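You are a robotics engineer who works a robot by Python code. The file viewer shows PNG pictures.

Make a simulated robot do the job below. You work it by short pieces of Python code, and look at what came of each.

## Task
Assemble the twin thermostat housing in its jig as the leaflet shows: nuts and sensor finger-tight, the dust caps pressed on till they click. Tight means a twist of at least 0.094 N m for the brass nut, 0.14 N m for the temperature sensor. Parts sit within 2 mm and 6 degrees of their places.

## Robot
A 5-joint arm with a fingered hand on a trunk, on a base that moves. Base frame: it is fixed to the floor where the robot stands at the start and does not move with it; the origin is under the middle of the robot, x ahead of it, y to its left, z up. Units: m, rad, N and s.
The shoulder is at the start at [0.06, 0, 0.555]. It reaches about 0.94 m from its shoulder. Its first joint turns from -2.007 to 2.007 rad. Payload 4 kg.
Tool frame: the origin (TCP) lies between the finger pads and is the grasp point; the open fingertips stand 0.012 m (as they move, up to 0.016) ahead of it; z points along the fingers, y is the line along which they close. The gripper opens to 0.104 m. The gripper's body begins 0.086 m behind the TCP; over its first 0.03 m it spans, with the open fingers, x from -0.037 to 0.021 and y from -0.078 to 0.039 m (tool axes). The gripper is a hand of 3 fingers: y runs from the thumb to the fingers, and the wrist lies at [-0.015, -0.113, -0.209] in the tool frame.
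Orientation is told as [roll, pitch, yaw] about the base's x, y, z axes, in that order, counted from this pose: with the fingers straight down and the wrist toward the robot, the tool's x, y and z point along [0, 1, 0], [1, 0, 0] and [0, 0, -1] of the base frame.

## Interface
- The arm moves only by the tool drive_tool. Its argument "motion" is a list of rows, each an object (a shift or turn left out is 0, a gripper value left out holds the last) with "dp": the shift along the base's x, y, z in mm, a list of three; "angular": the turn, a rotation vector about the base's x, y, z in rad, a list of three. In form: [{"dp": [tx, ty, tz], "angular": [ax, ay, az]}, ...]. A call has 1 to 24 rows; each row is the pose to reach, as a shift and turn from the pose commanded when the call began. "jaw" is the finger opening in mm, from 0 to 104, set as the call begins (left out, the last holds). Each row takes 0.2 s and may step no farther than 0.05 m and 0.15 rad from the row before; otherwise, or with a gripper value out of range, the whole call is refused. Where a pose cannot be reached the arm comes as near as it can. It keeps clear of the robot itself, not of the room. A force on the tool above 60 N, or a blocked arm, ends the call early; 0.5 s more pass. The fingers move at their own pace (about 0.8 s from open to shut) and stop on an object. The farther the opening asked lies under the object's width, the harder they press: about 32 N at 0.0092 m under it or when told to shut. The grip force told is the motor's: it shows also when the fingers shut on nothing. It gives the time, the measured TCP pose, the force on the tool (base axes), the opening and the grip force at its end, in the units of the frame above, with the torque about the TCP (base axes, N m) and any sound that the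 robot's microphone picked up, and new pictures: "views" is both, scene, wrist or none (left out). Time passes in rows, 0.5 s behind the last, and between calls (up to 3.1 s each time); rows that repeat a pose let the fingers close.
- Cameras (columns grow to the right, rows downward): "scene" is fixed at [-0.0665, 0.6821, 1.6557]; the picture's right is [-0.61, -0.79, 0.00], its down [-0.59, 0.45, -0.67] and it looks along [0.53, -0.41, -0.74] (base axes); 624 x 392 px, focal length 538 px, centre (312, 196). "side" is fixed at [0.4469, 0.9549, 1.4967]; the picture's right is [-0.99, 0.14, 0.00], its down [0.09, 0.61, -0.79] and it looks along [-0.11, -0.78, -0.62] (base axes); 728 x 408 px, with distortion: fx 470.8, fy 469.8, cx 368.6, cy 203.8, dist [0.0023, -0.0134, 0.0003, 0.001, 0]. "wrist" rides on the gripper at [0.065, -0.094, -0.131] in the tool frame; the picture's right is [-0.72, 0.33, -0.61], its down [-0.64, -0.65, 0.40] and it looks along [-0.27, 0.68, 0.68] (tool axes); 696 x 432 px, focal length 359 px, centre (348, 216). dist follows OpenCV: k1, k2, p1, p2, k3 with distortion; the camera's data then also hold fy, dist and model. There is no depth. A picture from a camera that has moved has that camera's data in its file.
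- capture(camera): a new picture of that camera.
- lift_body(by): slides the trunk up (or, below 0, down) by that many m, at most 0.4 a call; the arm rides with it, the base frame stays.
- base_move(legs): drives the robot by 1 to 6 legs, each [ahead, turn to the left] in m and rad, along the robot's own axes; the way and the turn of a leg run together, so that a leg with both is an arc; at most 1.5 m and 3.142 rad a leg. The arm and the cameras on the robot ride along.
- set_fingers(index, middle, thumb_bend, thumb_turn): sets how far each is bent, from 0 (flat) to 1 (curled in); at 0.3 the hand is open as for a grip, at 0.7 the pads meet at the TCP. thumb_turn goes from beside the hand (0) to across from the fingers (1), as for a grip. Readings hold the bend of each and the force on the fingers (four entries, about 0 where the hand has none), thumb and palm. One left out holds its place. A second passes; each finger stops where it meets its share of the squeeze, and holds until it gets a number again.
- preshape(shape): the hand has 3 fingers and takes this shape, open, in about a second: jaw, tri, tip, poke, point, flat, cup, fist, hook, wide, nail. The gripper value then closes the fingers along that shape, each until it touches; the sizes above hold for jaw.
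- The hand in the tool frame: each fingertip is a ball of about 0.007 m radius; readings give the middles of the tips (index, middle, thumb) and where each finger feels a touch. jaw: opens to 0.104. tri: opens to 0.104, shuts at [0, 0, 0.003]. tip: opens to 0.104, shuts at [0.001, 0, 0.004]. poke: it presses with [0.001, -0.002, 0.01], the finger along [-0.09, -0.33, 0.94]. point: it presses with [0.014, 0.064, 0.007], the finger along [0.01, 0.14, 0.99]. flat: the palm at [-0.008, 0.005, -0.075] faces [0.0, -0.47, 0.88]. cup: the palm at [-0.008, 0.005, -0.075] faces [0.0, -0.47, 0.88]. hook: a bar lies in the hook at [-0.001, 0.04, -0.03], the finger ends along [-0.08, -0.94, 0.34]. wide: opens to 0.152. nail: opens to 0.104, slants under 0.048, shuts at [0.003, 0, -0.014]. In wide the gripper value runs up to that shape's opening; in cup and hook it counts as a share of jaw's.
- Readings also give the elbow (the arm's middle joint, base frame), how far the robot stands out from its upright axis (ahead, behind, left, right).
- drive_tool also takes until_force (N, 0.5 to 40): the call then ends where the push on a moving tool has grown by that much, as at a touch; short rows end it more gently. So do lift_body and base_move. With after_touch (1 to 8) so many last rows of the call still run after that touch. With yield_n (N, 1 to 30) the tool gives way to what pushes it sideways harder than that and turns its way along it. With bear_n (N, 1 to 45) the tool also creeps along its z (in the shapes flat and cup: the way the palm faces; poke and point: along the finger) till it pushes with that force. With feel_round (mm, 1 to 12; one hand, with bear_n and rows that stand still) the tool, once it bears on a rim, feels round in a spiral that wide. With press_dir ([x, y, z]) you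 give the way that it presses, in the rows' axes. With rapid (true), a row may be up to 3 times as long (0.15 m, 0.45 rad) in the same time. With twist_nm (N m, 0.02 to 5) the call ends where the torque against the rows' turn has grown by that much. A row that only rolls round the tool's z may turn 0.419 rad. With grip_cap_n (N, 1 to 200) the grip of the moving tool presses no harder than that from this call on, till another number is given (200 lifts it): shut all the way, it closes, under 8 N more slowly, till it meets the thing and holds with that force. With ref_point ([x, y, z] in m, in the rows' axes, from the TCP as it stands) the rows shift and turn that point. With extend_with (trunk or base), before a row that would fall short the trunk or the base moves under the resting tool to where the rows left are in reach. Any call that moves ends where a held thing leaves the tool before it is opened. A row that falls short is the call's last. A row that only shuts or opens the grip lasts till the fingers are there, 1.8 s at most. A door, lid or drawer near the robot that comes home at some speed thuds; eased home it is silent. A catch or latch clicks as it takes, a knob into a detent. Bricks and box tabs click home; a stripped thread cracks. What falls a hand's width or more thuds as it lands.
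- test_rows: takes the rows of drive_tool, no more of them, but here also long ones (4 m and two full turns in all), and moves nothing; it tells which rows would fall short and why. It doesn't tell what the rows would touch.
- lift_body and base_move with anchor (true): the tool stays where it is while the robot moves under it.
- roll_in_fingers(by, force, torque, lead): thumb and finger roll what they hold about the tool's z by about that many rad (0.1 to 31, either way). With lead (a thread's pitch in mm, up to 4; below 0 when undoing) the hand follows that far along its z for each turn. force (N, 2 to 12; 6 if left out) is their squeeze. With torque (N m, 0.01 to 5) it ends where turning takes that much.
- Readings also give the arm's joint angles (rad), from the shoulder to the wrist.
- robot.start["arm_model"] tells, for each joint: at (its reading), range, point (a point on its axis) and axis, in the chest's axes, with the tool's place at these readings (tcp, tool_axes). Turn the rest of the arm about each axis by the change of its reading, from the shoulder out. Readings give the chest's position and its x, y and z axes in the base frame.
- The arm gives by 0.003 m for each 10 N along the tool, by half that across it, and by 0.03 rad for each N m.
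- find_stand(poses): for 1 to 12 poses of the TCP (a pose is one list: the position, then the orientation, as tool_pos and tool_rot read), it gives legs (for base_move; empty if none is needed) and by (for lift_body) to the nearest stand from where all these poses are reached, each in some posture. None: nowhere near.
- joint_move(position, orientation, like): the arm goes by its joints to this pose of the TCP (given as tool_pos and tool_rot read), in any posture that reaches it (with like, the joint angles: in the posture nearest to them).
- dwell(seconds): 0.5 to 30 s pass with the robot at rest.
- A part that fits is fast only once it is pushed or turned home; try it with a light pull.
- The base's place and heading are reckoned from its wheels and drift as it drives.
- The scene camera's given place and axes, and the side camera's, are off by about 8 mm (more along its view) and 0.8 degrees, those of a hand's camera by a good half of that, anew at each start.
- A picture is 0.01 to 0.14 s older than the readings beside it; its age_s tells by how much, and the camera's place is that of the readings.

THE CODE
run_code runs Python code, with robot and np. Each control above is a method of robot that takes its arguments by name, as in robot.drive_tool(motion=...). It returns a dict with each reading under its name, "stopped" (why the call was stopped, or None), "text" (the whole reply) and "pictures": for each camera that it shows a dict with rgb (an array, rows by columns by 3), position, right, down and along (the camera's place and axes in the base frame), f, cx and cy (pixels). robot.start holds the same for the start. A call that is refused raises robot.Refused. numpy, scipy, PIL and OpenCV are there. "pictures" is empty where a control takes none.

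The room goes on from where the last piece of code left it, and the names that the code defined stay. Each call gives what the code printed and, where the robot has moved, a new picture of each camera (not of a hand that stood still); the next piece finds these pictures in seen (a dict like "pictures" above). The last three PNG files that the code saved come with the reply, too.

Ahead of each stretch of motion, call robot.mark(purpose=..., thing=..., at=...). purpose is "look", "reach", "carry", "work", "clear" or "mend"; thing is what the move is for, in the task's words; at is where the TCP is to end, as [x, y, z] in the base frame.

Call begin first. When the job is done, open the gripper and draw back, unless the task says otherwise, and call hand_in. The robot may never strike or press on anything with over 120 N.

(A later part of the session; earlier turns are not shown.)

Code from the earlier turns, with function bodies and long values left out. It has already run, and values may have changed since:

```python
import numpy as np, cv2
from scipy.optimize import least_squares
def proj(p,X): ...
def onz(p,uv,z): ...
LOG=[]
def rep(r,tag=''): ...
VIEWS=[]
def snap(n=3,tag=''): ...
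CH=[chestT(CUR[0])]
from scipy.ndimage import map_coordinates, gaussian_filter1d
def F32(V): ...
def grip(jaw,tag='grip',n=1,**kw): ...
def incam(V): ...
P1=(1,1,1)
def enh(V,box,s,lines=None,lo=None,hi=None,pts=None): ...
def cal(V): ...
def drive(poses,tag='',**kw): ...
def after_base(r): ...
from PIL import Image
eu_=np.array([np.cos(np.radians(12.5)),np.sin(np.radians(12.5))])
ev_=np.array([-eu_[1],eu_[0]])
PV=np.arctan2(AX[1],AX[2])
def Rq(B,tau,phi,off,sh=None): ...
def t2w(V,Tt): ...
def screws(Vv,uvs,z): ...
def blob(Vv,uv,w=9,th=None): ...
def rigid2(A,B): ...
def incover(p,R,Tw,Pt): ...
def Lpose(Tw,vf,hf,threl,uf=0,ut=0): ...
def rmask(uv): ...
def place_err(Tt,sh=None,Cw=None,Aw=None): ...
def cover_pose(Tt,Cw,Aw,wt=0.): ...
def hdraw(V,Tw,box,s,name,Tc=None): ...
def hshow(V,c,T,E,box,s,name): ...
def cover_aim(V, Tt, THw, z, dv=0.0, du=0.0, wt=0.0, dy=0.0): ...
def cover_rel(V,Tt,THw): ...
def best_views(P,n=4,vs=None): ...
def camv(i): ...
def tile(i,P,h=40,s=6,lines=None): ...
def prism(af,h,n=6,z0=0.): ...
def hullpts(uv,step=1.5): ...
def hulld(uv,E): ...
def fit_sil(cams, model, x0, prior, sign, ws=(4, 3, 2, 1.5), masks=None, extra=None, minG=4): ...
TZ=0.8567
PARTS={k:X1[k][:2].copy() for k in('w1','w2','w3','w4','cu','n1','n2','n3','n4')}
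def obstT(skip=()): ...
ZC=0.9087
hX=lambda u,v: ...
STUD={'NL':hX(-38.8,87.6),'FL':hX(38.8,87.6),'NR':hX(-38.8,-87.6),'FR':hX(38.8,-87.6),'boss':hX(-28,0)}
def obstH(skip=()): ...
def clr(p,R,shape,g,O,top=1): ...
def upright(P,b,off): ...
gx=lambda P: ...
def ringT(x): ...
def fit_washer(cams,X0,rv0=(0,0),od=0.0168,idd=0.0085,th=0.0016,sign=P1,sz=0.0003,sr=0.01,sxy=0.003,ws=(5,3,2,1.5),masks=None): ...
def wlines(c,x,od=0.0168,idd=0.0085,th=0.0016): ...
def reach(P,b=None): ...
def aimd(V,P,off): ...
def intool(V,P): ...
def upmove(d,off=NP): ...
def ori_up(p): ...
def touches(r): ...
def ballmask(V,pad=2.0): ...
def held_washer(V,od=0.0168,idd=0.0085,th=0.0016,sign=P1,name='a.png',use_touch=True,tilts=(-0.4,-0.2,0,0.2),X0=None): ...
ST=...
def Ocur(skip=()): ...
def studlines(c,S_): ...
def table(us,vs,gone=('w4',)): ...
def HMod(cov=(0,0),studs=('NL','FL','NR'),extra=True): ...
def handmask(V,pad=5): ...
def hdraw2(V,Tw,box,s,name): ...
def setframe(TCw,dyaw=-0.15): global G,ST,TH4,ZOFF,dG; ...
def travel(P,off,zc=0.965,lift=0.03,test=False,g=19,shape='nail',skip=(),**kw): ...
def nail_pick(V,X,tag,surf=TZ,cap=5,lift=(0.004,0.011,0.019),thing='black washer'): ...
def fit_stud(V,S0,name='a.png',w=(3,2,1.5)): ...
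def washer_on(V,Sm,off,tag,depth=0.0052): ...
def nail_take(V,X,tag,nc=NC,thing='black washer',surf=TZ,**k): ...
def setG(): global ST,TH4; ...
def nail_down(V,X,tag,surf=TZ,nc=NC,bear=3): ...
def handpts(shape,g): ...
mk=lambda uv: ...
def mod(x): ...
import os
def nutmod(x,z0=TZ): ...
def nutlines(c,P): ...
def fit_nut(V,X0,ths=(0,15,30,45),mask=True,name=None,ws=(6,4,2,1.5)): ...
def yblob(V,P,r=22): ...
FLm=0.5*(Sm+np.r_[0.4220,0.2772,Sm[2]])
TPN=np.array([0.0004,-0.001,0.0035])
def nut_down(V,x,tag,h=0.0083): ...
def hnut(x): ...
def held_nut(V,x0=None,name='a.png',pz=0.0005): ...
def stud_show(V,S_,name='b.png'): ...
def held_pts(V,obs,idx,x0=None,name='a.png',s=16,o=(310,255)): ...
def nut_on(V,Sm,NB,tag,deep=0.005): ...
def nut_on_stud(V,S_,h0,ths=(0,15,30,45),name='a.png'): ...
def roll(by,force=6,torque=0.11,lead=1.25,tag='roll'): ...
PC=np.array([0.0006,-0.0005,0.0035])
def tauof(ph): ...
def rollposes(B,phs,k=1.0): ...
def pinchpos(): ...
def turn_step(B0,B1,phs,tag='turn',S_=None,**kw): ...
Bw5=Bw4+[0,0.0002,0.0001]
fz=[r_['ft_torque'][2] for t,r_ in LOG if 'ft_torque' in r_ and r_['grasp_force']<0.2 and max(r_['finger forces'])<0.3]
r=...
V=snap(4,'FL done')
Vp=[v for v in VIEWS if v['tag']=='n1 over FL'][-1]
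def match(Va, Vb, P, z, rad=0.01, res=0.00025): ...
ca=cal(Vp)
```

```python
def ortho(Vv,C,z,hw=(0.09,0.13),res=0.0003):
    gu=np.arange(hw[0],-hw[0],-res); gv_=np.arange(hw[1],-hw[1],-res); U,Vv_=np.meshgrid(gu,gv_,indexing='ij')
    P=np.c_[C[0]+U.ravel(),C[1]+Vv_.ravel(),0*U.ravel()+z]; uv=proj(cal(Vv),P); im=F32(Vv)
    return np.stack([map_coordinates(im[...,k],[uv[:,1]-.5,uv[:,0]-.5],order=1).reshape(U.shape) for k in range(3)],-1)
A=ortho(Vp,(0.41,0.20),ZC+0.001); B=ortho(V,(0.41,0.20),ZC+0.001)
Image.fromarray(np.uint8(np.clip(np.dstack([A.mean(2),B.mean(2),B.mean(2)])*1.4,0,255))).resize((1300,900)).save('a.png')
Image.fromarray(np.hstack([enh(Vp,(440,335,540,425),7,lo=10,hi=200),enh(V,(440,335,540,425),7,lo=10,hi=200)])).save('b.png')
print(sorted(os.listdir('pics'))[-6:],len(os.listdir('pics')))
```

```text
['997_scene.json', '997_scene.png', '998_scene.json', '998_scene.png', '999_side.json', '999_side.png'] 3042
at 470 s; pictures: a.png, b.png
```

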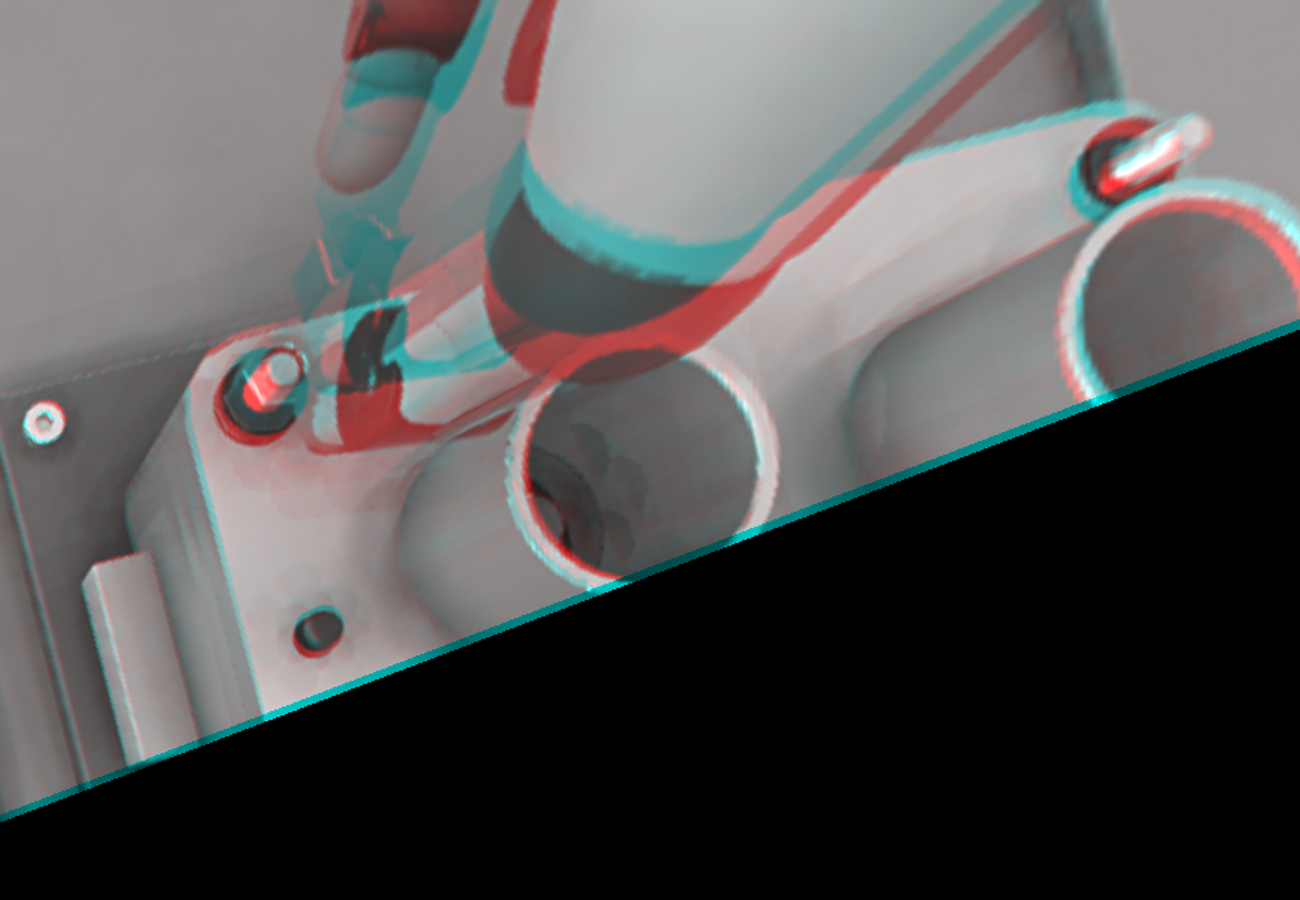

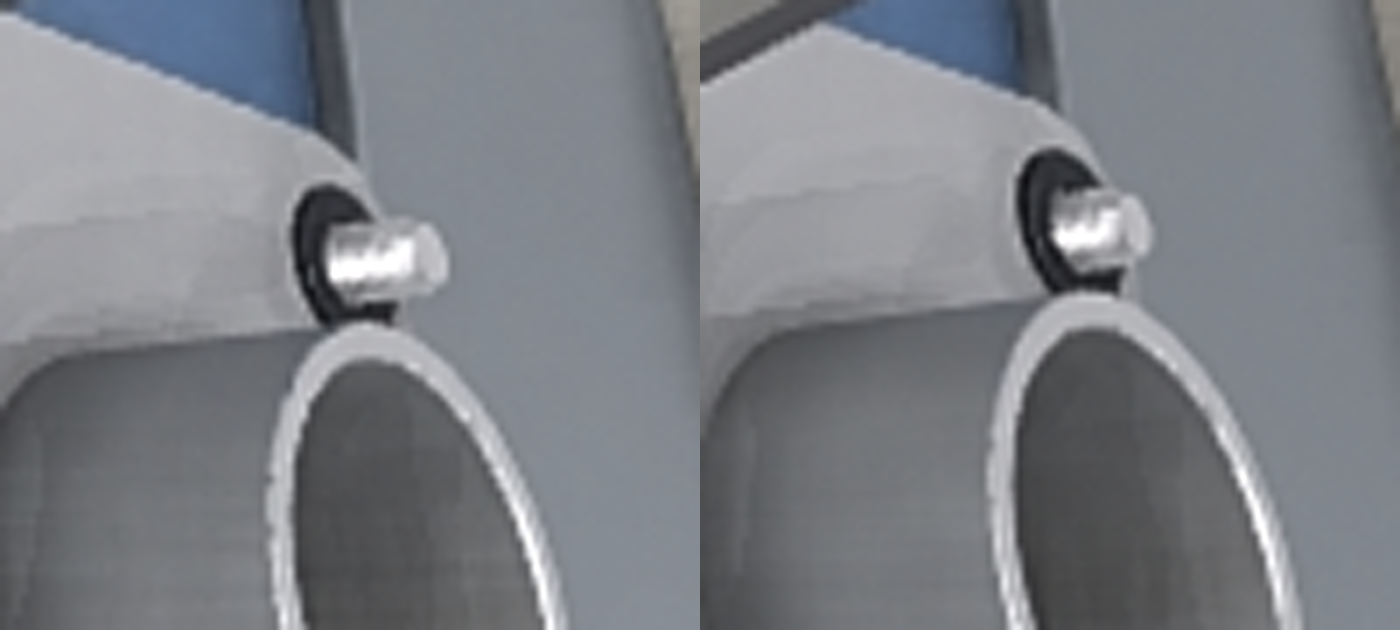

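```python
ims=[];lab=[]
from PIL import ImageDraw
for i,v in enumerate(VIEWS):
    if i<148: continue
    uv=proj(cal(v),ST['FR']-[0,0,0.006])[0].astype(int)
    if 25<uv[0]<670 and 20<uv[1]<412:
        im=Image.fromarray(enh(v,(uv[0]-22,uv[1]-18,uv[0]+22,uv[1]+18),7,lo=10,hi=220)); ImageDraw.Draw(im).text((3,3),f"{i} {v['tag']} t={v['r']['clock']}",fill=(255,255,0)); ims.append(im)
M=Image.new('RGB',(5*308,252*((len(ims)+4)//5)))
for k,im in enumerate(ims): M.paste(im,((k%5)*308,(k//5)*252))
M.save('a.png')
```

```text
at 470 s; pictures: a.png
```

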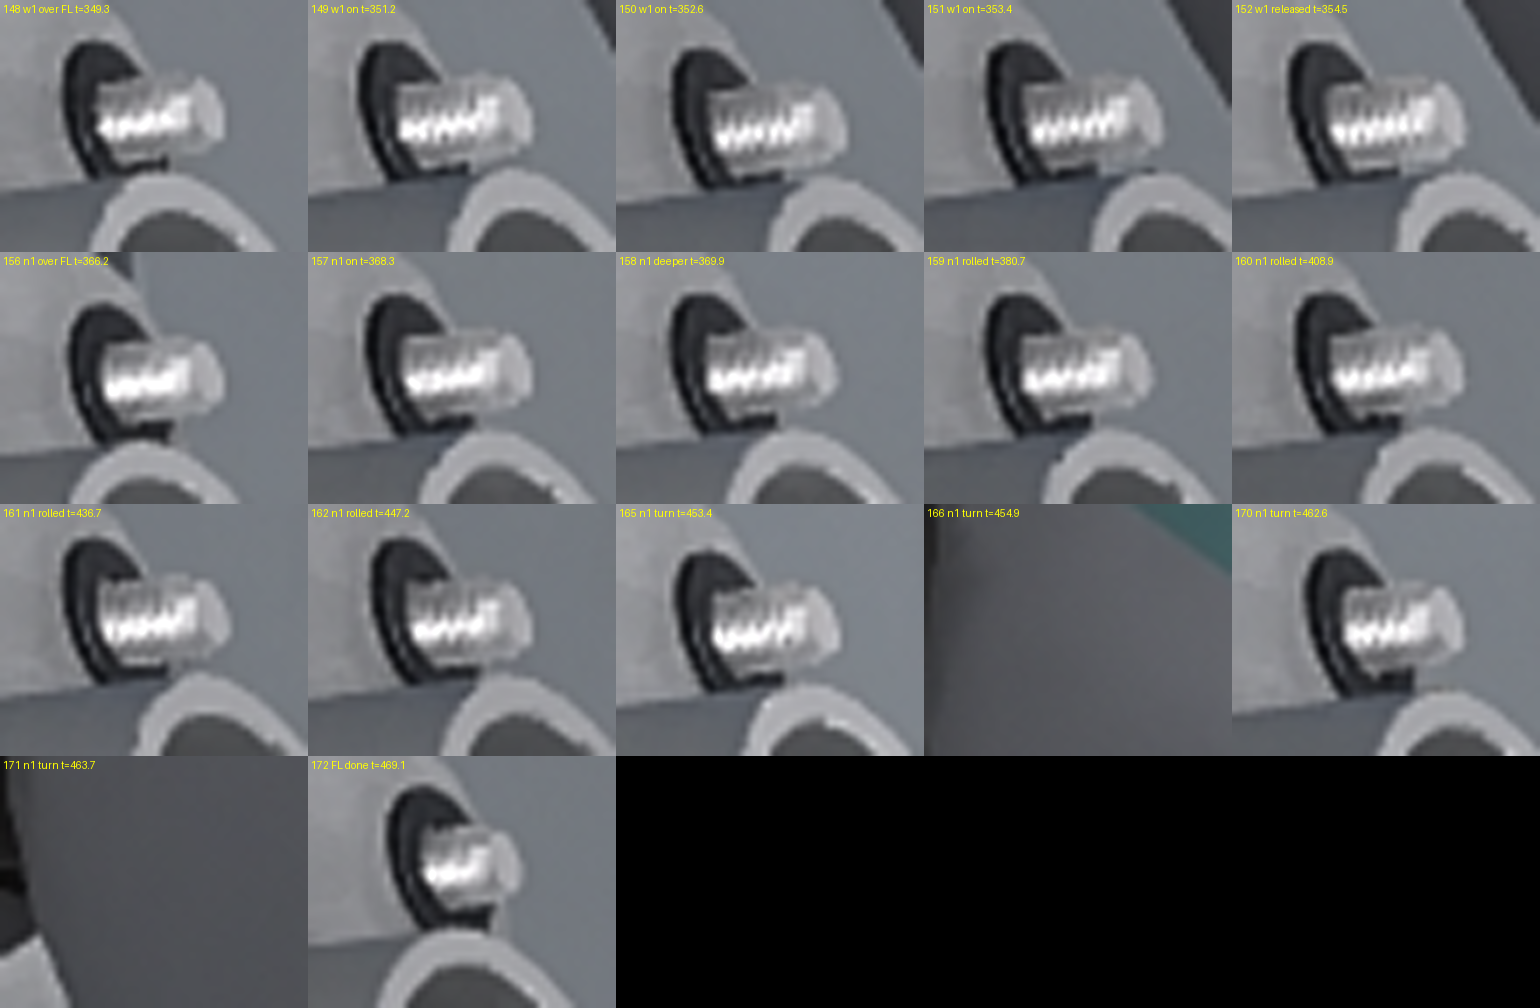

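```python
def philims(P,sh,skip,g=8,minc=1.0,shape='tip'):
    O=Ocur(skip); out={}
    for ph in range(-50,51,5):
        p,R=Rq(P,tauof(ph),np.radians(ph),PC,sh); out[ph]=clr(p,R,shape,g,O)[0]
    ok=[ph for ph in out if out[ph][0]>=minc]; return (min(ok),max(ok)) if ok else None,out[0]
for v in (-0.03,0.0,0.03,0.06,0.10,0.14,0.2):
    sh_=np.r_[-0.02*eu_+v*ev_,1.042]; s=''
    for k in ('NL','NR','FR','FL'):
        lim,c0=philims(np.r_[ST[k][:2],ZC+0.0105],sh_,(k,)); s+=f"{k} {lim} {c0[0]:.0f}{c0[1]} | "
    lim,c0=philims(np.r_[gx([*STUD['boss'],0])[:2],ZC+0.024],sh_,('boss',),g=15); s+=f"boss {lim} {c0[0]:.0f}{c0[1]}"
    print(v,s)
print([(k,(ST[k][:2]@eu_).round(3),(ST[k][:2]@ev_).round(3)) for k in ST])
```

```text
-0.03 NL (-15, 50) 11itip | NR (-50, 30) 9itip | FR (-50, 50) 13tIP | FL (-50, 50) 6tIP | boss (-40, 50) 7iDIP
0.0 NL (-10, 50) 9mPIP | NR (-50, 35) 9itip | FR (-50, 50) 12tIP | FL (-45, 50) 7tIP | boss (-40, 50) 9iDIP
0.03 NL (-5, 50) 8mPIP | NR (-50, 40) 9itip | FR (-50, 50) 11tIP | FL (-45, 50) 7tIP | boss (-40, 50) 11iDIP
0.06 NL (-5, 50) 5mPIP | NR (-50, 40) 9itip | FR (-50, 50) 10tIP | FL (-40, 50) 8tIP | boss (-40, 50) 12iDIP
0.1 NL (0, 50) 2mPIP | NR (-50, 35) 10itip | FR (-50, 50) 8tIP | FL (-40, 50) 10tIP | boss (-50, 30) 14mPIP
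0.14 NL (5, 50) 0mPIP | NR (-50, 30) 10itip | FR (-50, 50) 7tIP | FL (-40, 50) 11tIP | boss (-50, 30) 13iDIP
0.2 NL (-50, 50) 0mPIP | NR (-50, 30) 11itip | FR (-50, 50) 6tIP | FL (-40, 50) 14tIP | boss (-50, 40) 10iDIP
[('NL', np.float64(0.393), np.float64(0.179)), ('FL', np.float64(0.471), np.float64(0.181)), ('NR', np.float64(0.398), np.float64(0.004)), ('FR', np.float64(0.475), np.float64(0.006))]
at 470 s; pictures: none, as the robot has not moved
```

```python
def phirow(P,sh,skip,g=8,shape='tip'):
    O=Ocur(skip); s=''
    for ph in range(-50,51,10):
        p,R=Rq(P,tauof(ph),np.radians(ph),PC,sh); o=clr(p,R,shape,g,O)[0]; s+=f"{o[0]:4.0f}{o[1][:2]}"
    return s
for k in ('NL','NR','FR','FL','boss'):
    for v in (0.0,0.035,0.1,0.2,0.2985):
        sh_=np.r_[-0.02*eu_+v*ev_,1.042]
        P=np.r_[ST[k][:2],ZC+0.0105] if k!='boss' else np.r_[gx([*STUD['boss'],0])[:2],ZC+0.024]
        print(f"{k:4} {v:6}",phirow(P,sh_,(k,),8 if k!='boss' else 15))
for t,r_ in LOG:
    if 'base' in t or 'to L' in t or 'to R' in t: print(t,r_['robot x, y, heading'],r_['stands out'])
```

```text
NL      0.0  -10mP -10mP  -8mP  -4mP   2mP   9mP  12it  12it  14it  16it  17it
NL    0.035   -7mP -10mP  -8mP  -5mP   0mP   7mP  11it  12it  13it  15it  16it
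NL      0.1   -4mP  -6mP  -6mP  -5mP  -2mP   2mP  10it  11it  12it  13it  15it
NL      0.2    3mP  -2mP  -3mP  -4mP  -2mP   0mP   3mP   9it  10it  11it  12it
NL   0.2985   10iD   5mP  -0mP  -1mP  -2mP   0mP   2mP   5mP   9it  10it  10it
NR      0.0   13it  12it  11it  10it   9it   9it   7iP   5iP   2mP   0mP  -0mP
NR    0.035   14it  13it  12it  10it   9it   9it   7iP   4iP   3iP   1mP  -0mP
NR      0.1   16it  14it  13it  12it  10it  10it   9iP   4iP   1iP  -1iP  -0mP
NR      0.2   18it  17it  15it  14it  12it  11it  10it   6iP   1iP  -2iP  -3iP
NR   0.2985   20it  18it  17it  15it  14it  12it  11it   9iP   2iP  -2iP  -6iP
FR      0.0    9tI   9tI   9tI  10tI  11tI  12tI  14tI  15tI  14tp  13tp   5iP
FR    0.035    8tI   8tI   8tI   9tI   9tI  10tI  12tI  13tI  13tp  12tp   8iP
FR      0.1    7tp   8tI   8tI   8tI   8tI   8tI   9tI  10tI  10tI   9tp   6tp
FR      0.2    3tp   6tp   7tp   7tI   7tI   6tI   6tI   7tI   7tI   6tp   2tp
FR   0.2985    2tp   4tp   6tp   7tp   8tI   6tI   6tI   5tI   5tI   4tI   1tp
FL      0.0    0mD   6mD   8tI   8tI   7tI   7tI   7tI   7tI   8tI   7tp   5tp
FL    0.035   -1mD   4mD  10tI   9tI   8tI   8tI   7tI   7tI   8tI   8tI   6tp
FL      0.1   -3mD   2mD   8mD  12tI  11tI  10tI   9tI   8tI   8tI   8tI   8tI
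FL      0.2   -2mD   2mD   6mD  10mD  15mD  14tI  13tI  11tI  10tI  10tI  10tI
FL   0.2985   -3mD   2mD   6mD   9mD  13mD  18mD  17tI  15tI  14tI  13tI  12tI
boss    0.0   -3mP   2mP   5mP   8mP  11mP   9iD   4iD   2iD   1iD   1iD   3im
boss  0.035   -3mP   2mP   5iD   8mP  11mP  11iD   6iD   2iD   1iD  -0iD   2iD
boss    0.1    1mP   1iD   3iD   6iD  10iD  14mP  10iD   5iD   1iD  -1iD  -0iD
boss    0.2    4iD   3iD   2iD   3iD   6iD  10iD  14iD  11iD   5iD   1iD  -1iD
boss 0.2985    6iD   5iD   4iD   3iD   3iD   6iD  10iD  14iD  10iD   5iD   0iD
base [-0.0791, 0.2872, 1.404] [0.286, 0.286, 0.326, 0.326]
base back [-0.1398, -0.0795, 1.405] [0.286, 0.286, 0.326, 0.491]
base fwd [-0.1081, 0.1222, 1.399] [0.286, 0.286, 0.326, 0.66]
base back [-0.14, -0.0739, 1.41] [0.286, 0.286, 0.326, 0.564]
base in [0.0177, 0.0059, 0.275] [0.508, 0.286, 0.326, 0.326]
base back [-0.0684, -0.0187, 0.268] [0.55, 0.286, 0.326, 0.326]
base turn [-0.0666, -0.0186, 0.389] [0.548, 0.286, 0.326, 0.326]
base left [-0.053, 0.2379, 1.645] [0.502, 0.286, 0.326, 0.326]
at 470 s; pictures: none, as the robot has not moved
```

```python
robot.mark(purpose='reach',thing='brass nut',at=[0.30,0.505,0.87])
r=drive([upmove([0,0,z],PC) for z in (0.008,0.020,0.028)],'up')
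r=rep(robot.base_move(legs=[[-0.262,0.0]]),'base back R2'); after_base(r)
V=snap(4,'reg R2'); V['ch']=CH[0]
```

```text
up | clock=470.7 pos=[0.4214, 0.2781, 0.9789] rot=[-0.001, -0.004, -0.064] force=[0.9, -0.7, 0.5] torque=[0.01, -0.01, 0.0] gap=0.0232 grip=0.1  
    joints allow a turn about the tool's z of: [0.0, 0.0]
base back R2 | clock=472.6 pos=[0.4414, 0.0216, 0.9779] rot=[-0.001, -0.005, -0.063] force=[0.6, 0.0, -0.3] torque=[-0.02, -0.02, -0.01] gap=0.0232 grip=0.0  
[-0.0289, -0.0261, 1.65] shoulder [-0.037   0.0361  1.0426] cmd [0.4414 0.0208 0.9773] [ 0.      0.     -0.0635]
at 473 s; pictures: scene, wrist, side
```

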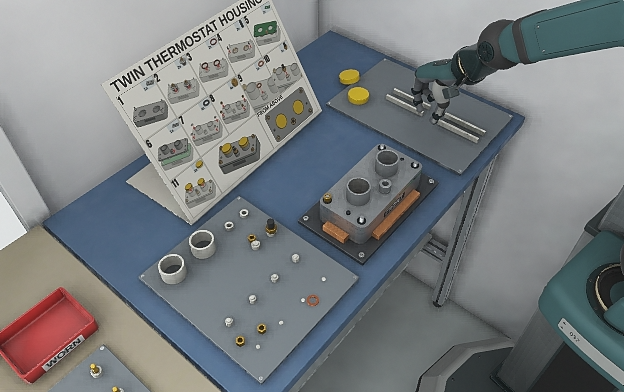

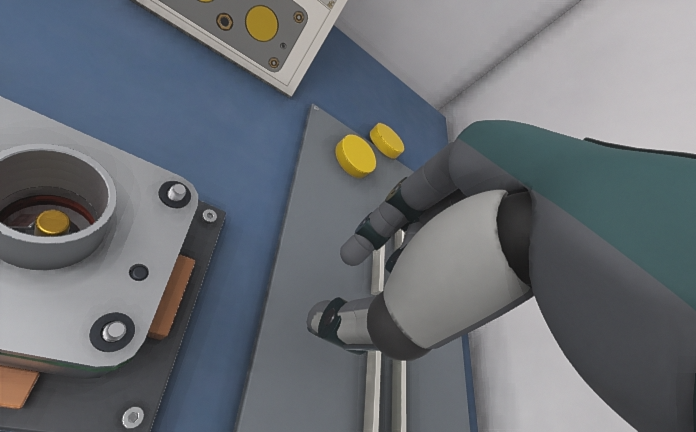

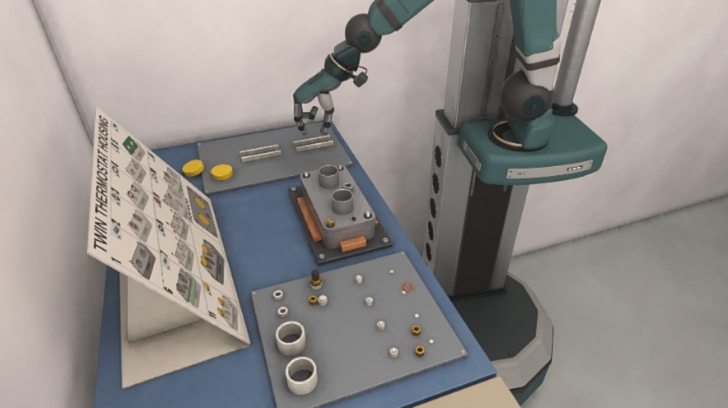

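```python
c=cal(V)
ims=[]
for k,uv in (('FR',(178,190)),('NR',(116,329))):
    P=np.array(onz(c,np.array(uv,float),0.9213)).ravel(); print(k,P,(P-ST[k])*1e3)
    ims.append(enh(V,(uv[0]-32,uv[1]-28,uv[0]+26,uv[1]+28),12,lo=10,hi=230,lines=studlines(c,P)[:2]+wlines(c,np.r_[P[:2],ZC+0.0008,0,0],0.0168,0.0085,0.0016)))
Image.fromarray(np.hstack(ims)).save('a.png')
Image.fromarray(enh(V,(0,130,240,432),4,lo=10,hi=200)).save('b.png')
```

```text
FR [0.4633 0.1087 0.9213] [0.2975 0.1891 0.    ]
NR [0.3896 0.0889 0.9213] [ 1.9442 -0.7288  0.    ]
at 473 s; pictures: a.png, b.png
```

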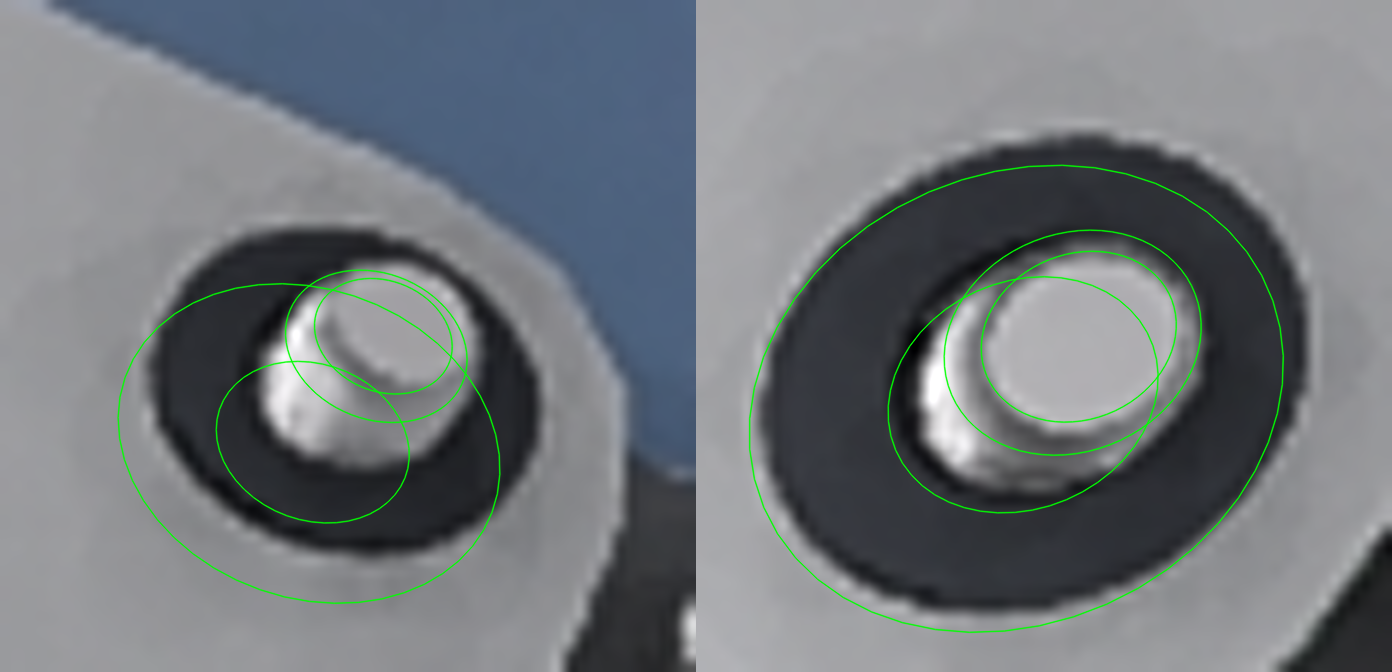

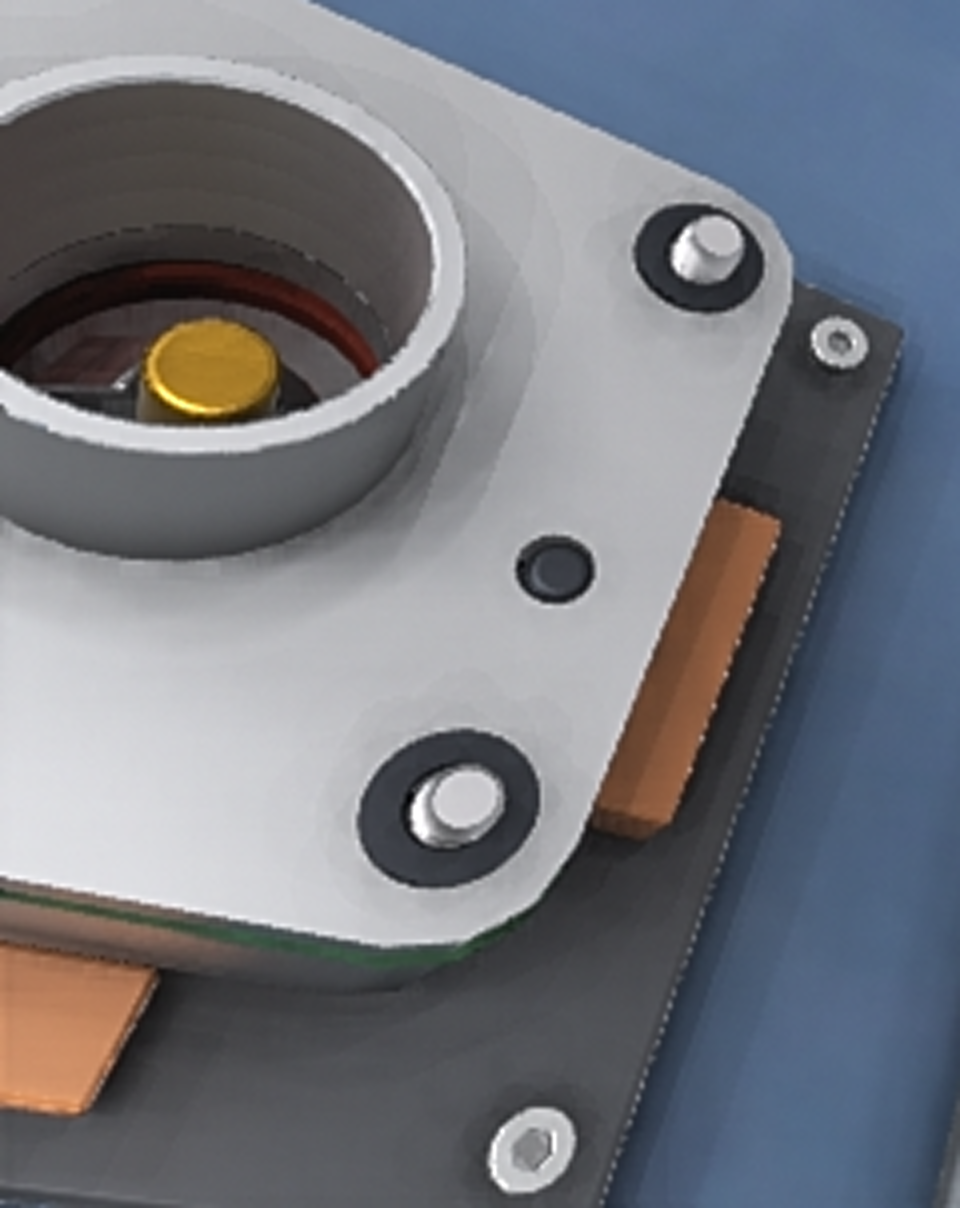

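```python
def stud_washer(V,S0,name=None,lift0=0.002):
    c=cal(V); hm=handmask(V,2)
    Pw=prism(0.0168,0.0016,48,0)
    # washer outline, free height, with the stud's top face fixing the axis
    mod=lambda x:np.r_[x[:2]+x[3:5],ZC+x[2]]+Pw
    x,mad,E=fit_sil([c],mod,[S0[0],S0[1],lift0,0,0],[0.002,0.002,0.003,0.00015,0.00015],P1,ws=(4,3,2,1.5),masks=[hm],extra=lambda x:[(np.r_[x[:2],0.9213],np.eye(3),0.00295,None)],minG=3)
    S_=np.r_[x[:2],0.9213]; print('stud',S_.round(4),'lift',round(x[2]*1e3,2),(x[3:]*1e3).round(2),round(mad,2),'in tool',intool(V,S_))
    uv=proj(c,S_-[0,0,0.005])[0].astype(int)
    im=enh(V,(uv[0]-30,uv[1]-30,uv[0]+30,uv[1]+30),12,lo=10,hi=230,lines=studlines(c,S_)[:2]+wlines(c,np.r_[x[:2]+x[3:5],ZC+x[2]+0.0008,0,0],0.0168,0.0085,0.0016))
    if name: Image.fromarray(im).save(name)
    return S_,x[2],im
o=[stud_washer(V,np.array(onz(c,np.array(uv,float),0.9213)).ravel(),lift0=0.004) for uv in ((179,188.8),(116.3,329.9))]
Image.fromarray(np.hstack([q[2] for q in o])).save('a.png'); print(np.linalg.norm(o[0][0]-o[1][0]))
Sd=np.mean([robot.capture(camera='side')['pictures']['side']['rgb'].astype(np.float32) for i in range(6)],0); Sc=np.mean([robot.capture(camera='scene')['pictures']['scene']['rgb'].astype(np.float32) for i in range(6)],0)
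Image.fromarray(np.hstack([np.array(Image.fromarray(np.uint8(Sd[150:265,285:400])).resize((805,805),Image.LANCZOS)),np.array(Image.fromarray(np.uint8(Sc[135:260,310:435])).resize((805,805),Image.LANCZOS))])).save('b.png')
```

```text
stud [0.4645 0.1085 0.9213] lift 4.13 [0.12 0.29] 0.15 in tool [88.16 17.93 56.36]
stud [0.3896 0.0886 0.9213] lift 3.9 [0.27 0.37] 0.11 in tool [ 63.58 -55.6   56.17]
0.07753367797681247
at 473 s; pictures: a.png, b.png
```

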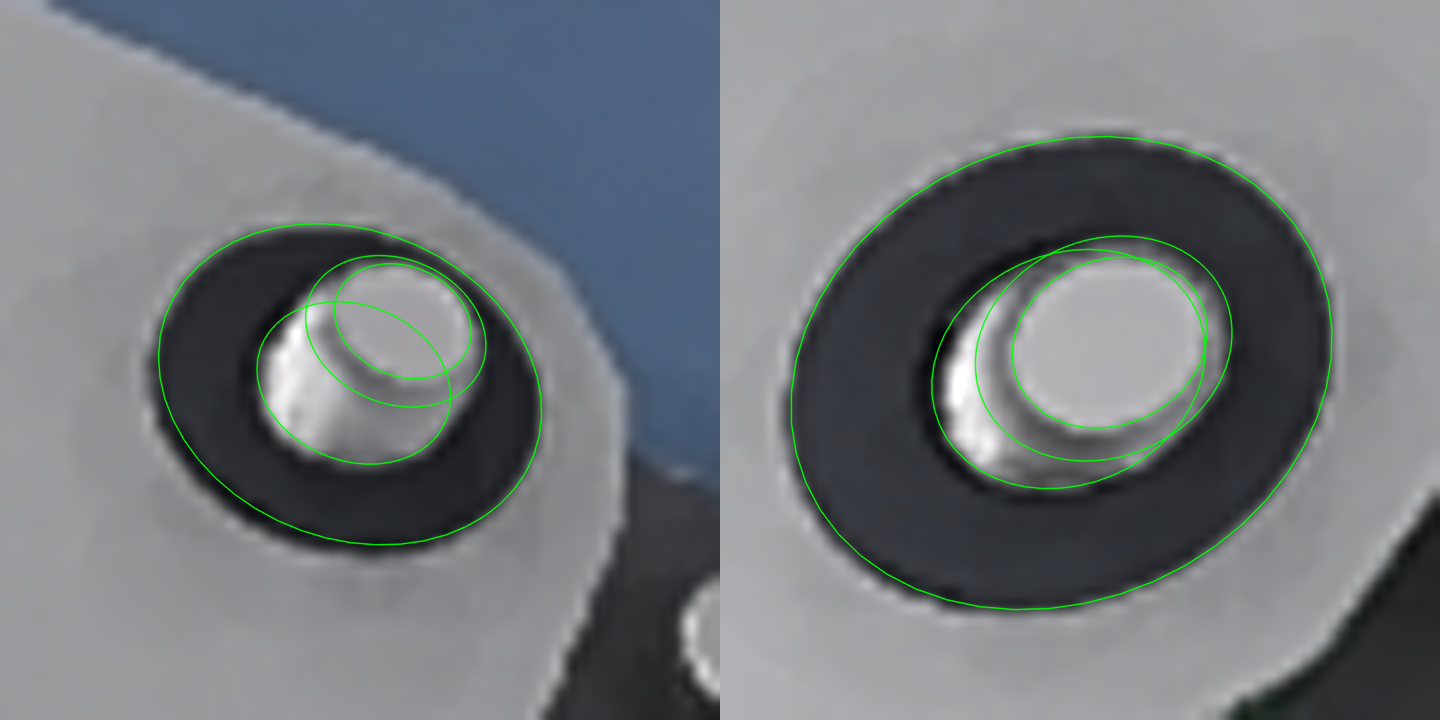

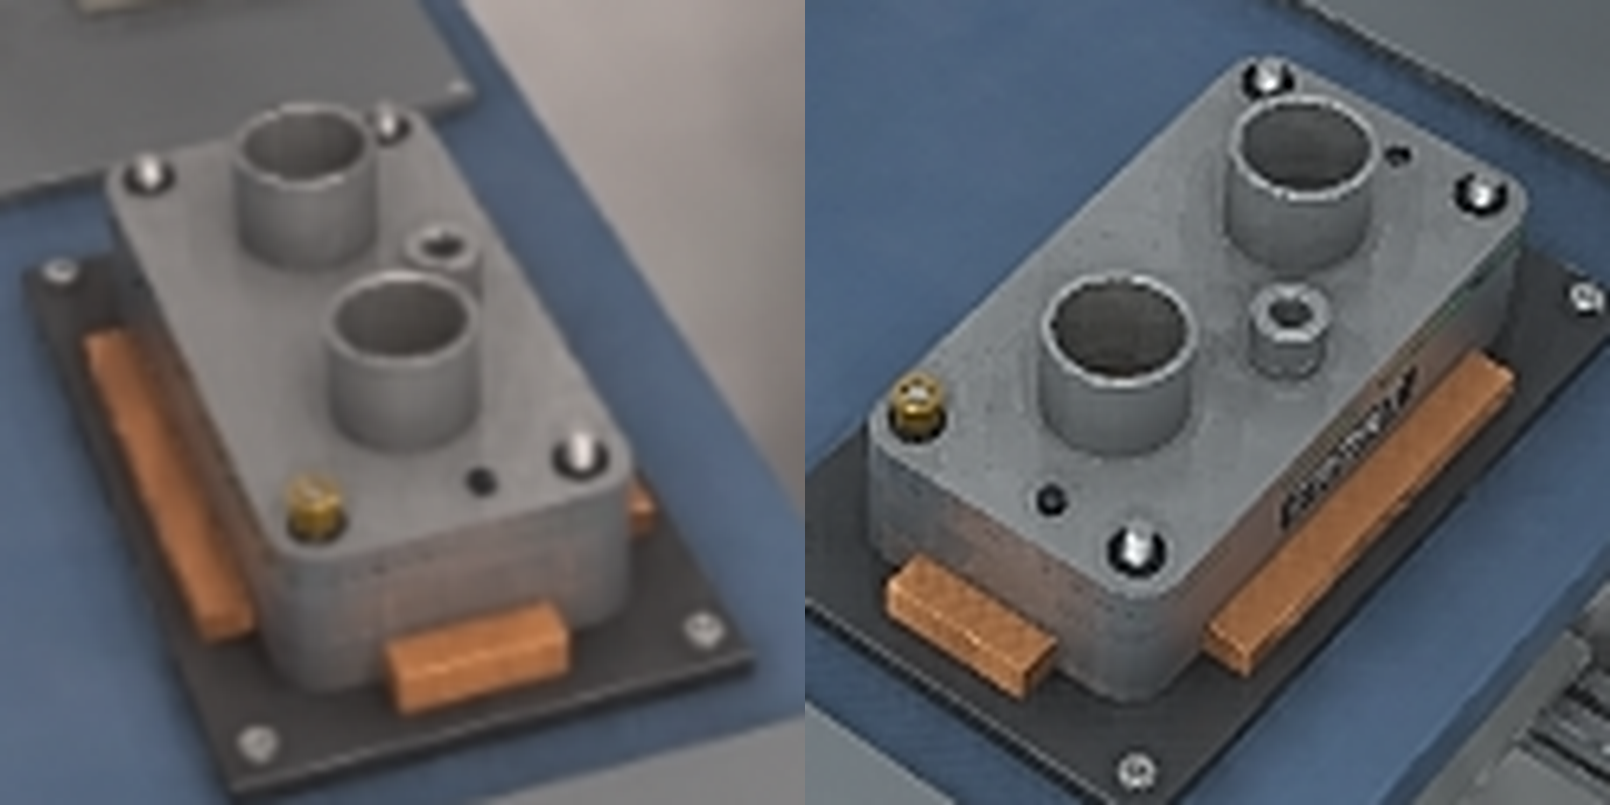

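```python
ST['FR']=o[0][0]; ST['NR']=o[1][0]; uh=(ST['FR']-ST['NR']); uh/=np.linalg.norm(uh); vh=np.array([-uh[1],uh[0],0]); ST['NL']=ST['NR']+0.1752*vh; ST['FL']=ST['FR']+0.1752*vh; print(ST)
PARTS['n1']=np.array([0.,0.04])
N3=gx([*PARTS['n3'],0])[:2]+[0.0007,0.0]
robot.mark(purpose='reach',thing='brass nut',at=[float(v) for v in Rq(np.r_[N3,TZ+0.009],PV,0,TPN)[0]])
r=travel(np.r_[N3,TZ+0.031],TPN,zc=0.972,lift=0.035,g=24,shape='tip',tag='to n3',vmax=0.048,v1=0.008,jaw=22)
print(r['fingertips'])
V=snap(4,'n3 hover'); V['ch']=CH[0]
P=yblob(V,np.r_[N3,TZ+0.005],25); x,im=fit_nut(V,P,name='a.png'); print((x[:2]-N3)*1e3)
```

```text
{'NL': array([0.3445, 0.2579, 0.9213]), 'FL': array([0.4194, 0.2778, 0.9213]), 'NR': array([0.3896, 0.0886, 0.9213]), 'FR': array([0.4645, 0.1085, 0.9213])}
17 clear [(15.8, 'ttip', 'n3', 16), (24.7, 'itip', 'neckL', 6), (25.2, 'itip', 'neckR', 4)]
to n3 | clock=476.4 pos=[0.2939, 0.5065, 0.8904] rot=[0.001, -0.002, 0.93] force=[0.5, 0.5, 0.0] torque=[0.03, -0.03, 0.01] gap=0.0202 grip=0.0  
    joints allow a turn about the tool's z of: [0.0, 0.0]
[[0.0003, 0.0188, 0.0047], [-0.0089, -0.0039, -0.0465], [-0.0012, -0.0194, 0.0024]]
nut [0.292  0.5067] 1.3 0.17 40 [ 1.16 -1.76 24.77] [np.float64(0.18), np.float64(0.18), np.float64(0.18), np.float64(0.17)]
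[-1.4799  0.3025]
at 476 s; pictures: scene, wrist, side, a.png
```

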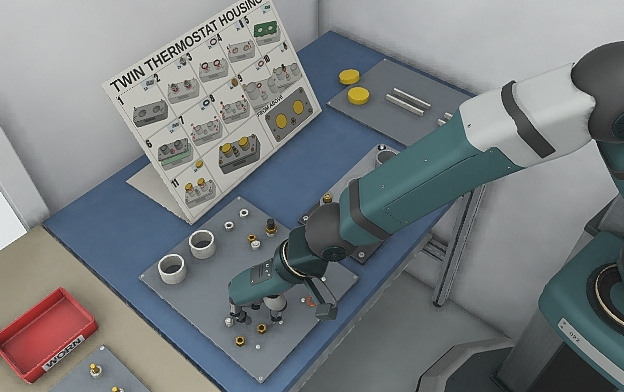

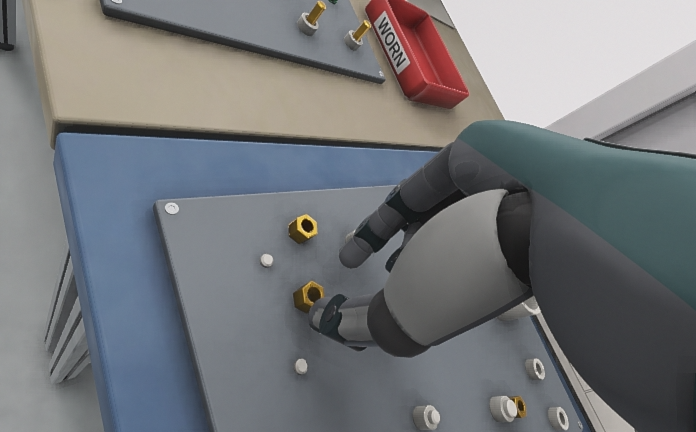

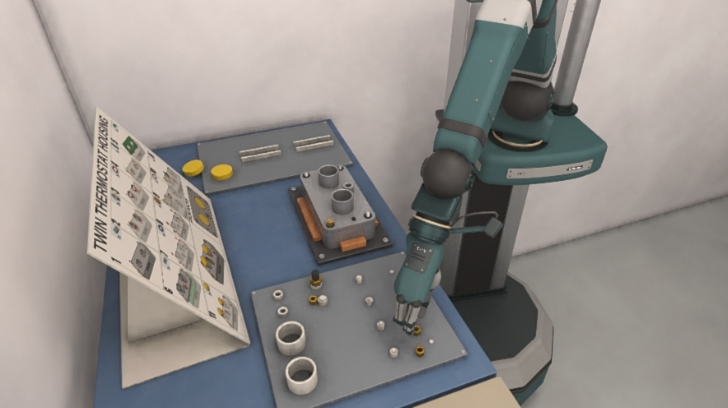

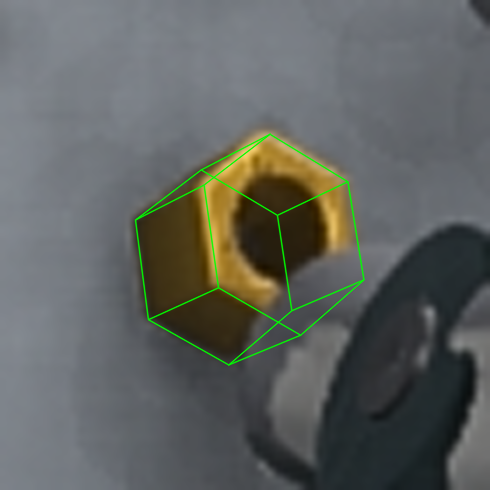

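```python
def nut_take(V,x,tag,dest):
    r=nut_down(V,x,tag,h=0.0088)
    t=touches(r) or []
    if r['tool_pos'][2]>TZ+0.0152 or any(q is not None and (q[2]<0.009) for q in t): print('not down'); return None
    r=grip(0,'pinch '+tag,n=4,grip_cap_n=6,bear_n=3)
    robot.mark(purpose='carry',thing='brass nut',at=[float(v) for v in Rq(dest+[0,0,0.004],PV,0,TPN)[0]])
    r=drive([upmove([0,0,z],TPN) for z in (0.002,0.006,0.011)],'lift '+tag); print(r['fingertips'],r['finger forces'])
    V=snap(4,tag+' up'); V['ch']=CH[0]; c=incam(V)
    P,R=hnut(np.array([0.0006,-0.0004,0.0033,0,0,np.radians(94)]))
    Image.fromarray(enh(V,(310,255,365,305),16,lo=10,hi=200,lines=nutlines(c,P))).save('a.png'); return V
V=nut_take(V,x,'n3',ST['NR'])
```

```text
shift [ -1.1  -0.1 -22.2]
down n3 | clock=478.0 pos=[0.2928, 0.5063, 0.8704] rot=[0.002, 0.0, 0.93] force=[1.3, -1.0, 3.5] torque=[-0.06, 0.05, 0.04] gap=0.024 grip=0.0  
    touch: [-, -, [0.003, -0.0219, 0.0119]]
    joints allow a turn about the tool's z of: [0.0, 0.0]
[[-0.0007, 0.0186, 0.0031], [-0.0089, -0.0039, -0.0465], [0.0, -0.0181, 0.0029]] [0.0, 0.0, 0.0, 0.1, 2.6, 0.1]
pinch n3 | clock=479.3 pos=[0.2925, 0.506, 0.8703] rot=[0.002, -0.002, 0.93] force=[-1.5, 0.0, 3.4] torque=[-0.01, 0.07, -0.01] gap=0.0116 grip=6.4  
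    mean force: [-0.87, -0.5, 3.53]
    touch: [[0.0002, 0.0069, 0.0033], -, [0.0019, -0.0091, 0.0071]]
    joints allow a turn about the tool's z of: [0.0, 0.0]
   tips [[0.0012, 0.0117, 0.0029], [-0.0087, -0.0024, -0.0483], [-0.0001, -0.0119, 0.0025]] ff [4.3, 0.0, 0.0, 0.0, 7.2, 0.0]
lift n3 | clock=480.4 pos=[0.2932, 0.5064, 0.8798] rot=[0.002, -0.004, 0.93] force=[0.3, -0.2, 0.3] torque=[0.01, 0.0, -0.01] gap=0.009 grip=6.2  
    touch: [[0.0006, 0.0072, 0.0046], -, [0.0, -0.0062, 0.0029]]
    joints allow a turn about the tool's z of: [0.0, 0.0]
[[0.0003, 0.0132, 0.0033], [-0.0089, -0.0035, -0.0568], [-0.0001, -0.0119, 0.0025]] [5.4, 0.0, 0.0, 0.0, 5.3, 0.1]
at 480 s; pictures: scene, wrist, side, a.png
```

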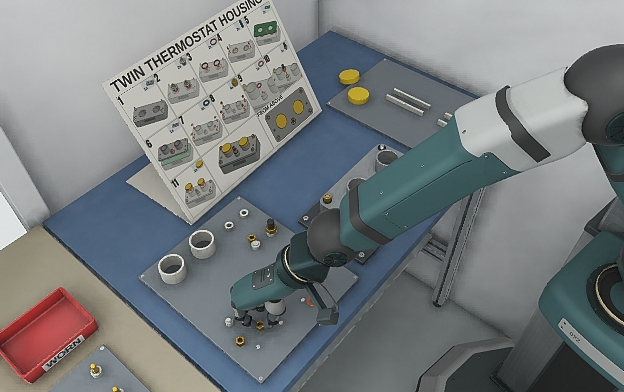

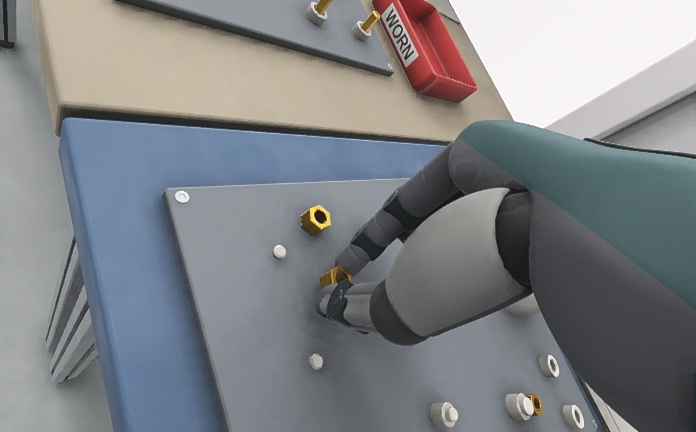

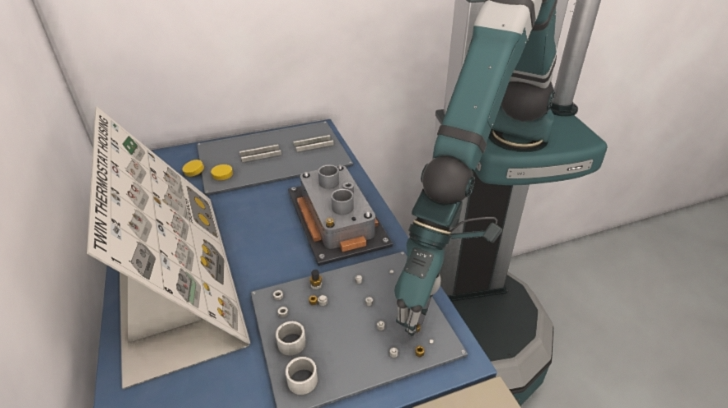

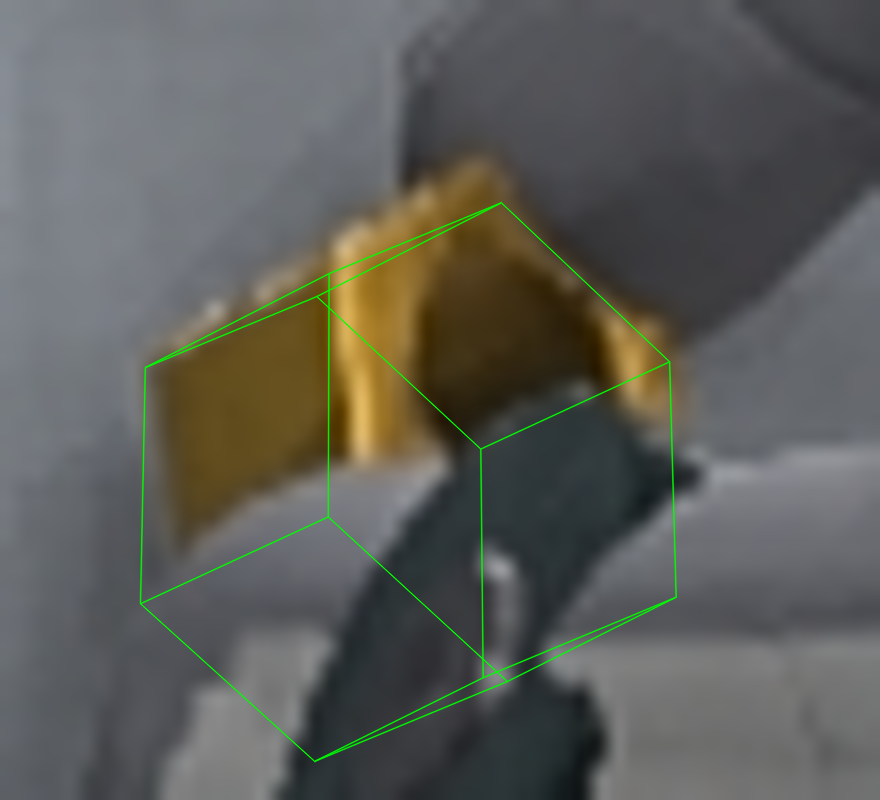

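```python
NB=np.array([0.0003,0.0,0.0131])
r=travel(ST['NR']+[0,0,0.017],NB,zc=0.962,g=10,shape='tip',skip=('n3','NR'),tag='n3 carry',vmax=0.045,v0=0.012,v1=0.007)
print(r['fingertips'],r['finger forces'])
V=snap(5,'n3 over NR'); V['ch']=CH[0]
Sm,lift,_=stud_washer(V,ST['NR'],name='b.png',lift0=0.004); print((Sm-ST['NR'])*1e3)
Image.fromarray(enh(V,(310,255,365,305),16,lo=10,hi=200)).save('a.png')
```

```text
16 clear [(21.0, 'iDIP', 'neckR', 15), (23.2, 'itip', 'neckR', 14), (24.1, 'itip', 'neckR', 12)]
n3 carry | clock=484.1 pos=[0.389, 0.0866, 0.9512] rot=[-0.001, -0.004, 0.084] force=[0.8, -0.3, 0.4] torque=[-0.04, 0.02, 0.0] gap=0.01 grip=5.9  
    touch: [[-0.0006, 0.0067, 0.0038], -, [0.0002, -0.0061, 0.0035]]
    joints allow a turn about the tool's z of: [0.0, 0.0]
[[0.0003, 0.0132, 0.0033], [-0.0089, -0.0015, -0.0584], [-0.0001, -0.0119, 0.0025]] [5.8, 0.0, 0.1, 0.0, 5.8, 0.1]
stud [0.3889 0.0898 0.9213] lift 4.47 [0.25 0.12] 0.17 in tool [ 1.88 -0.05 30.02]
[-0.6636  1.2065  0.    ]
at 484 s; pictures: scene, wrist, side, b.png, a.png
```

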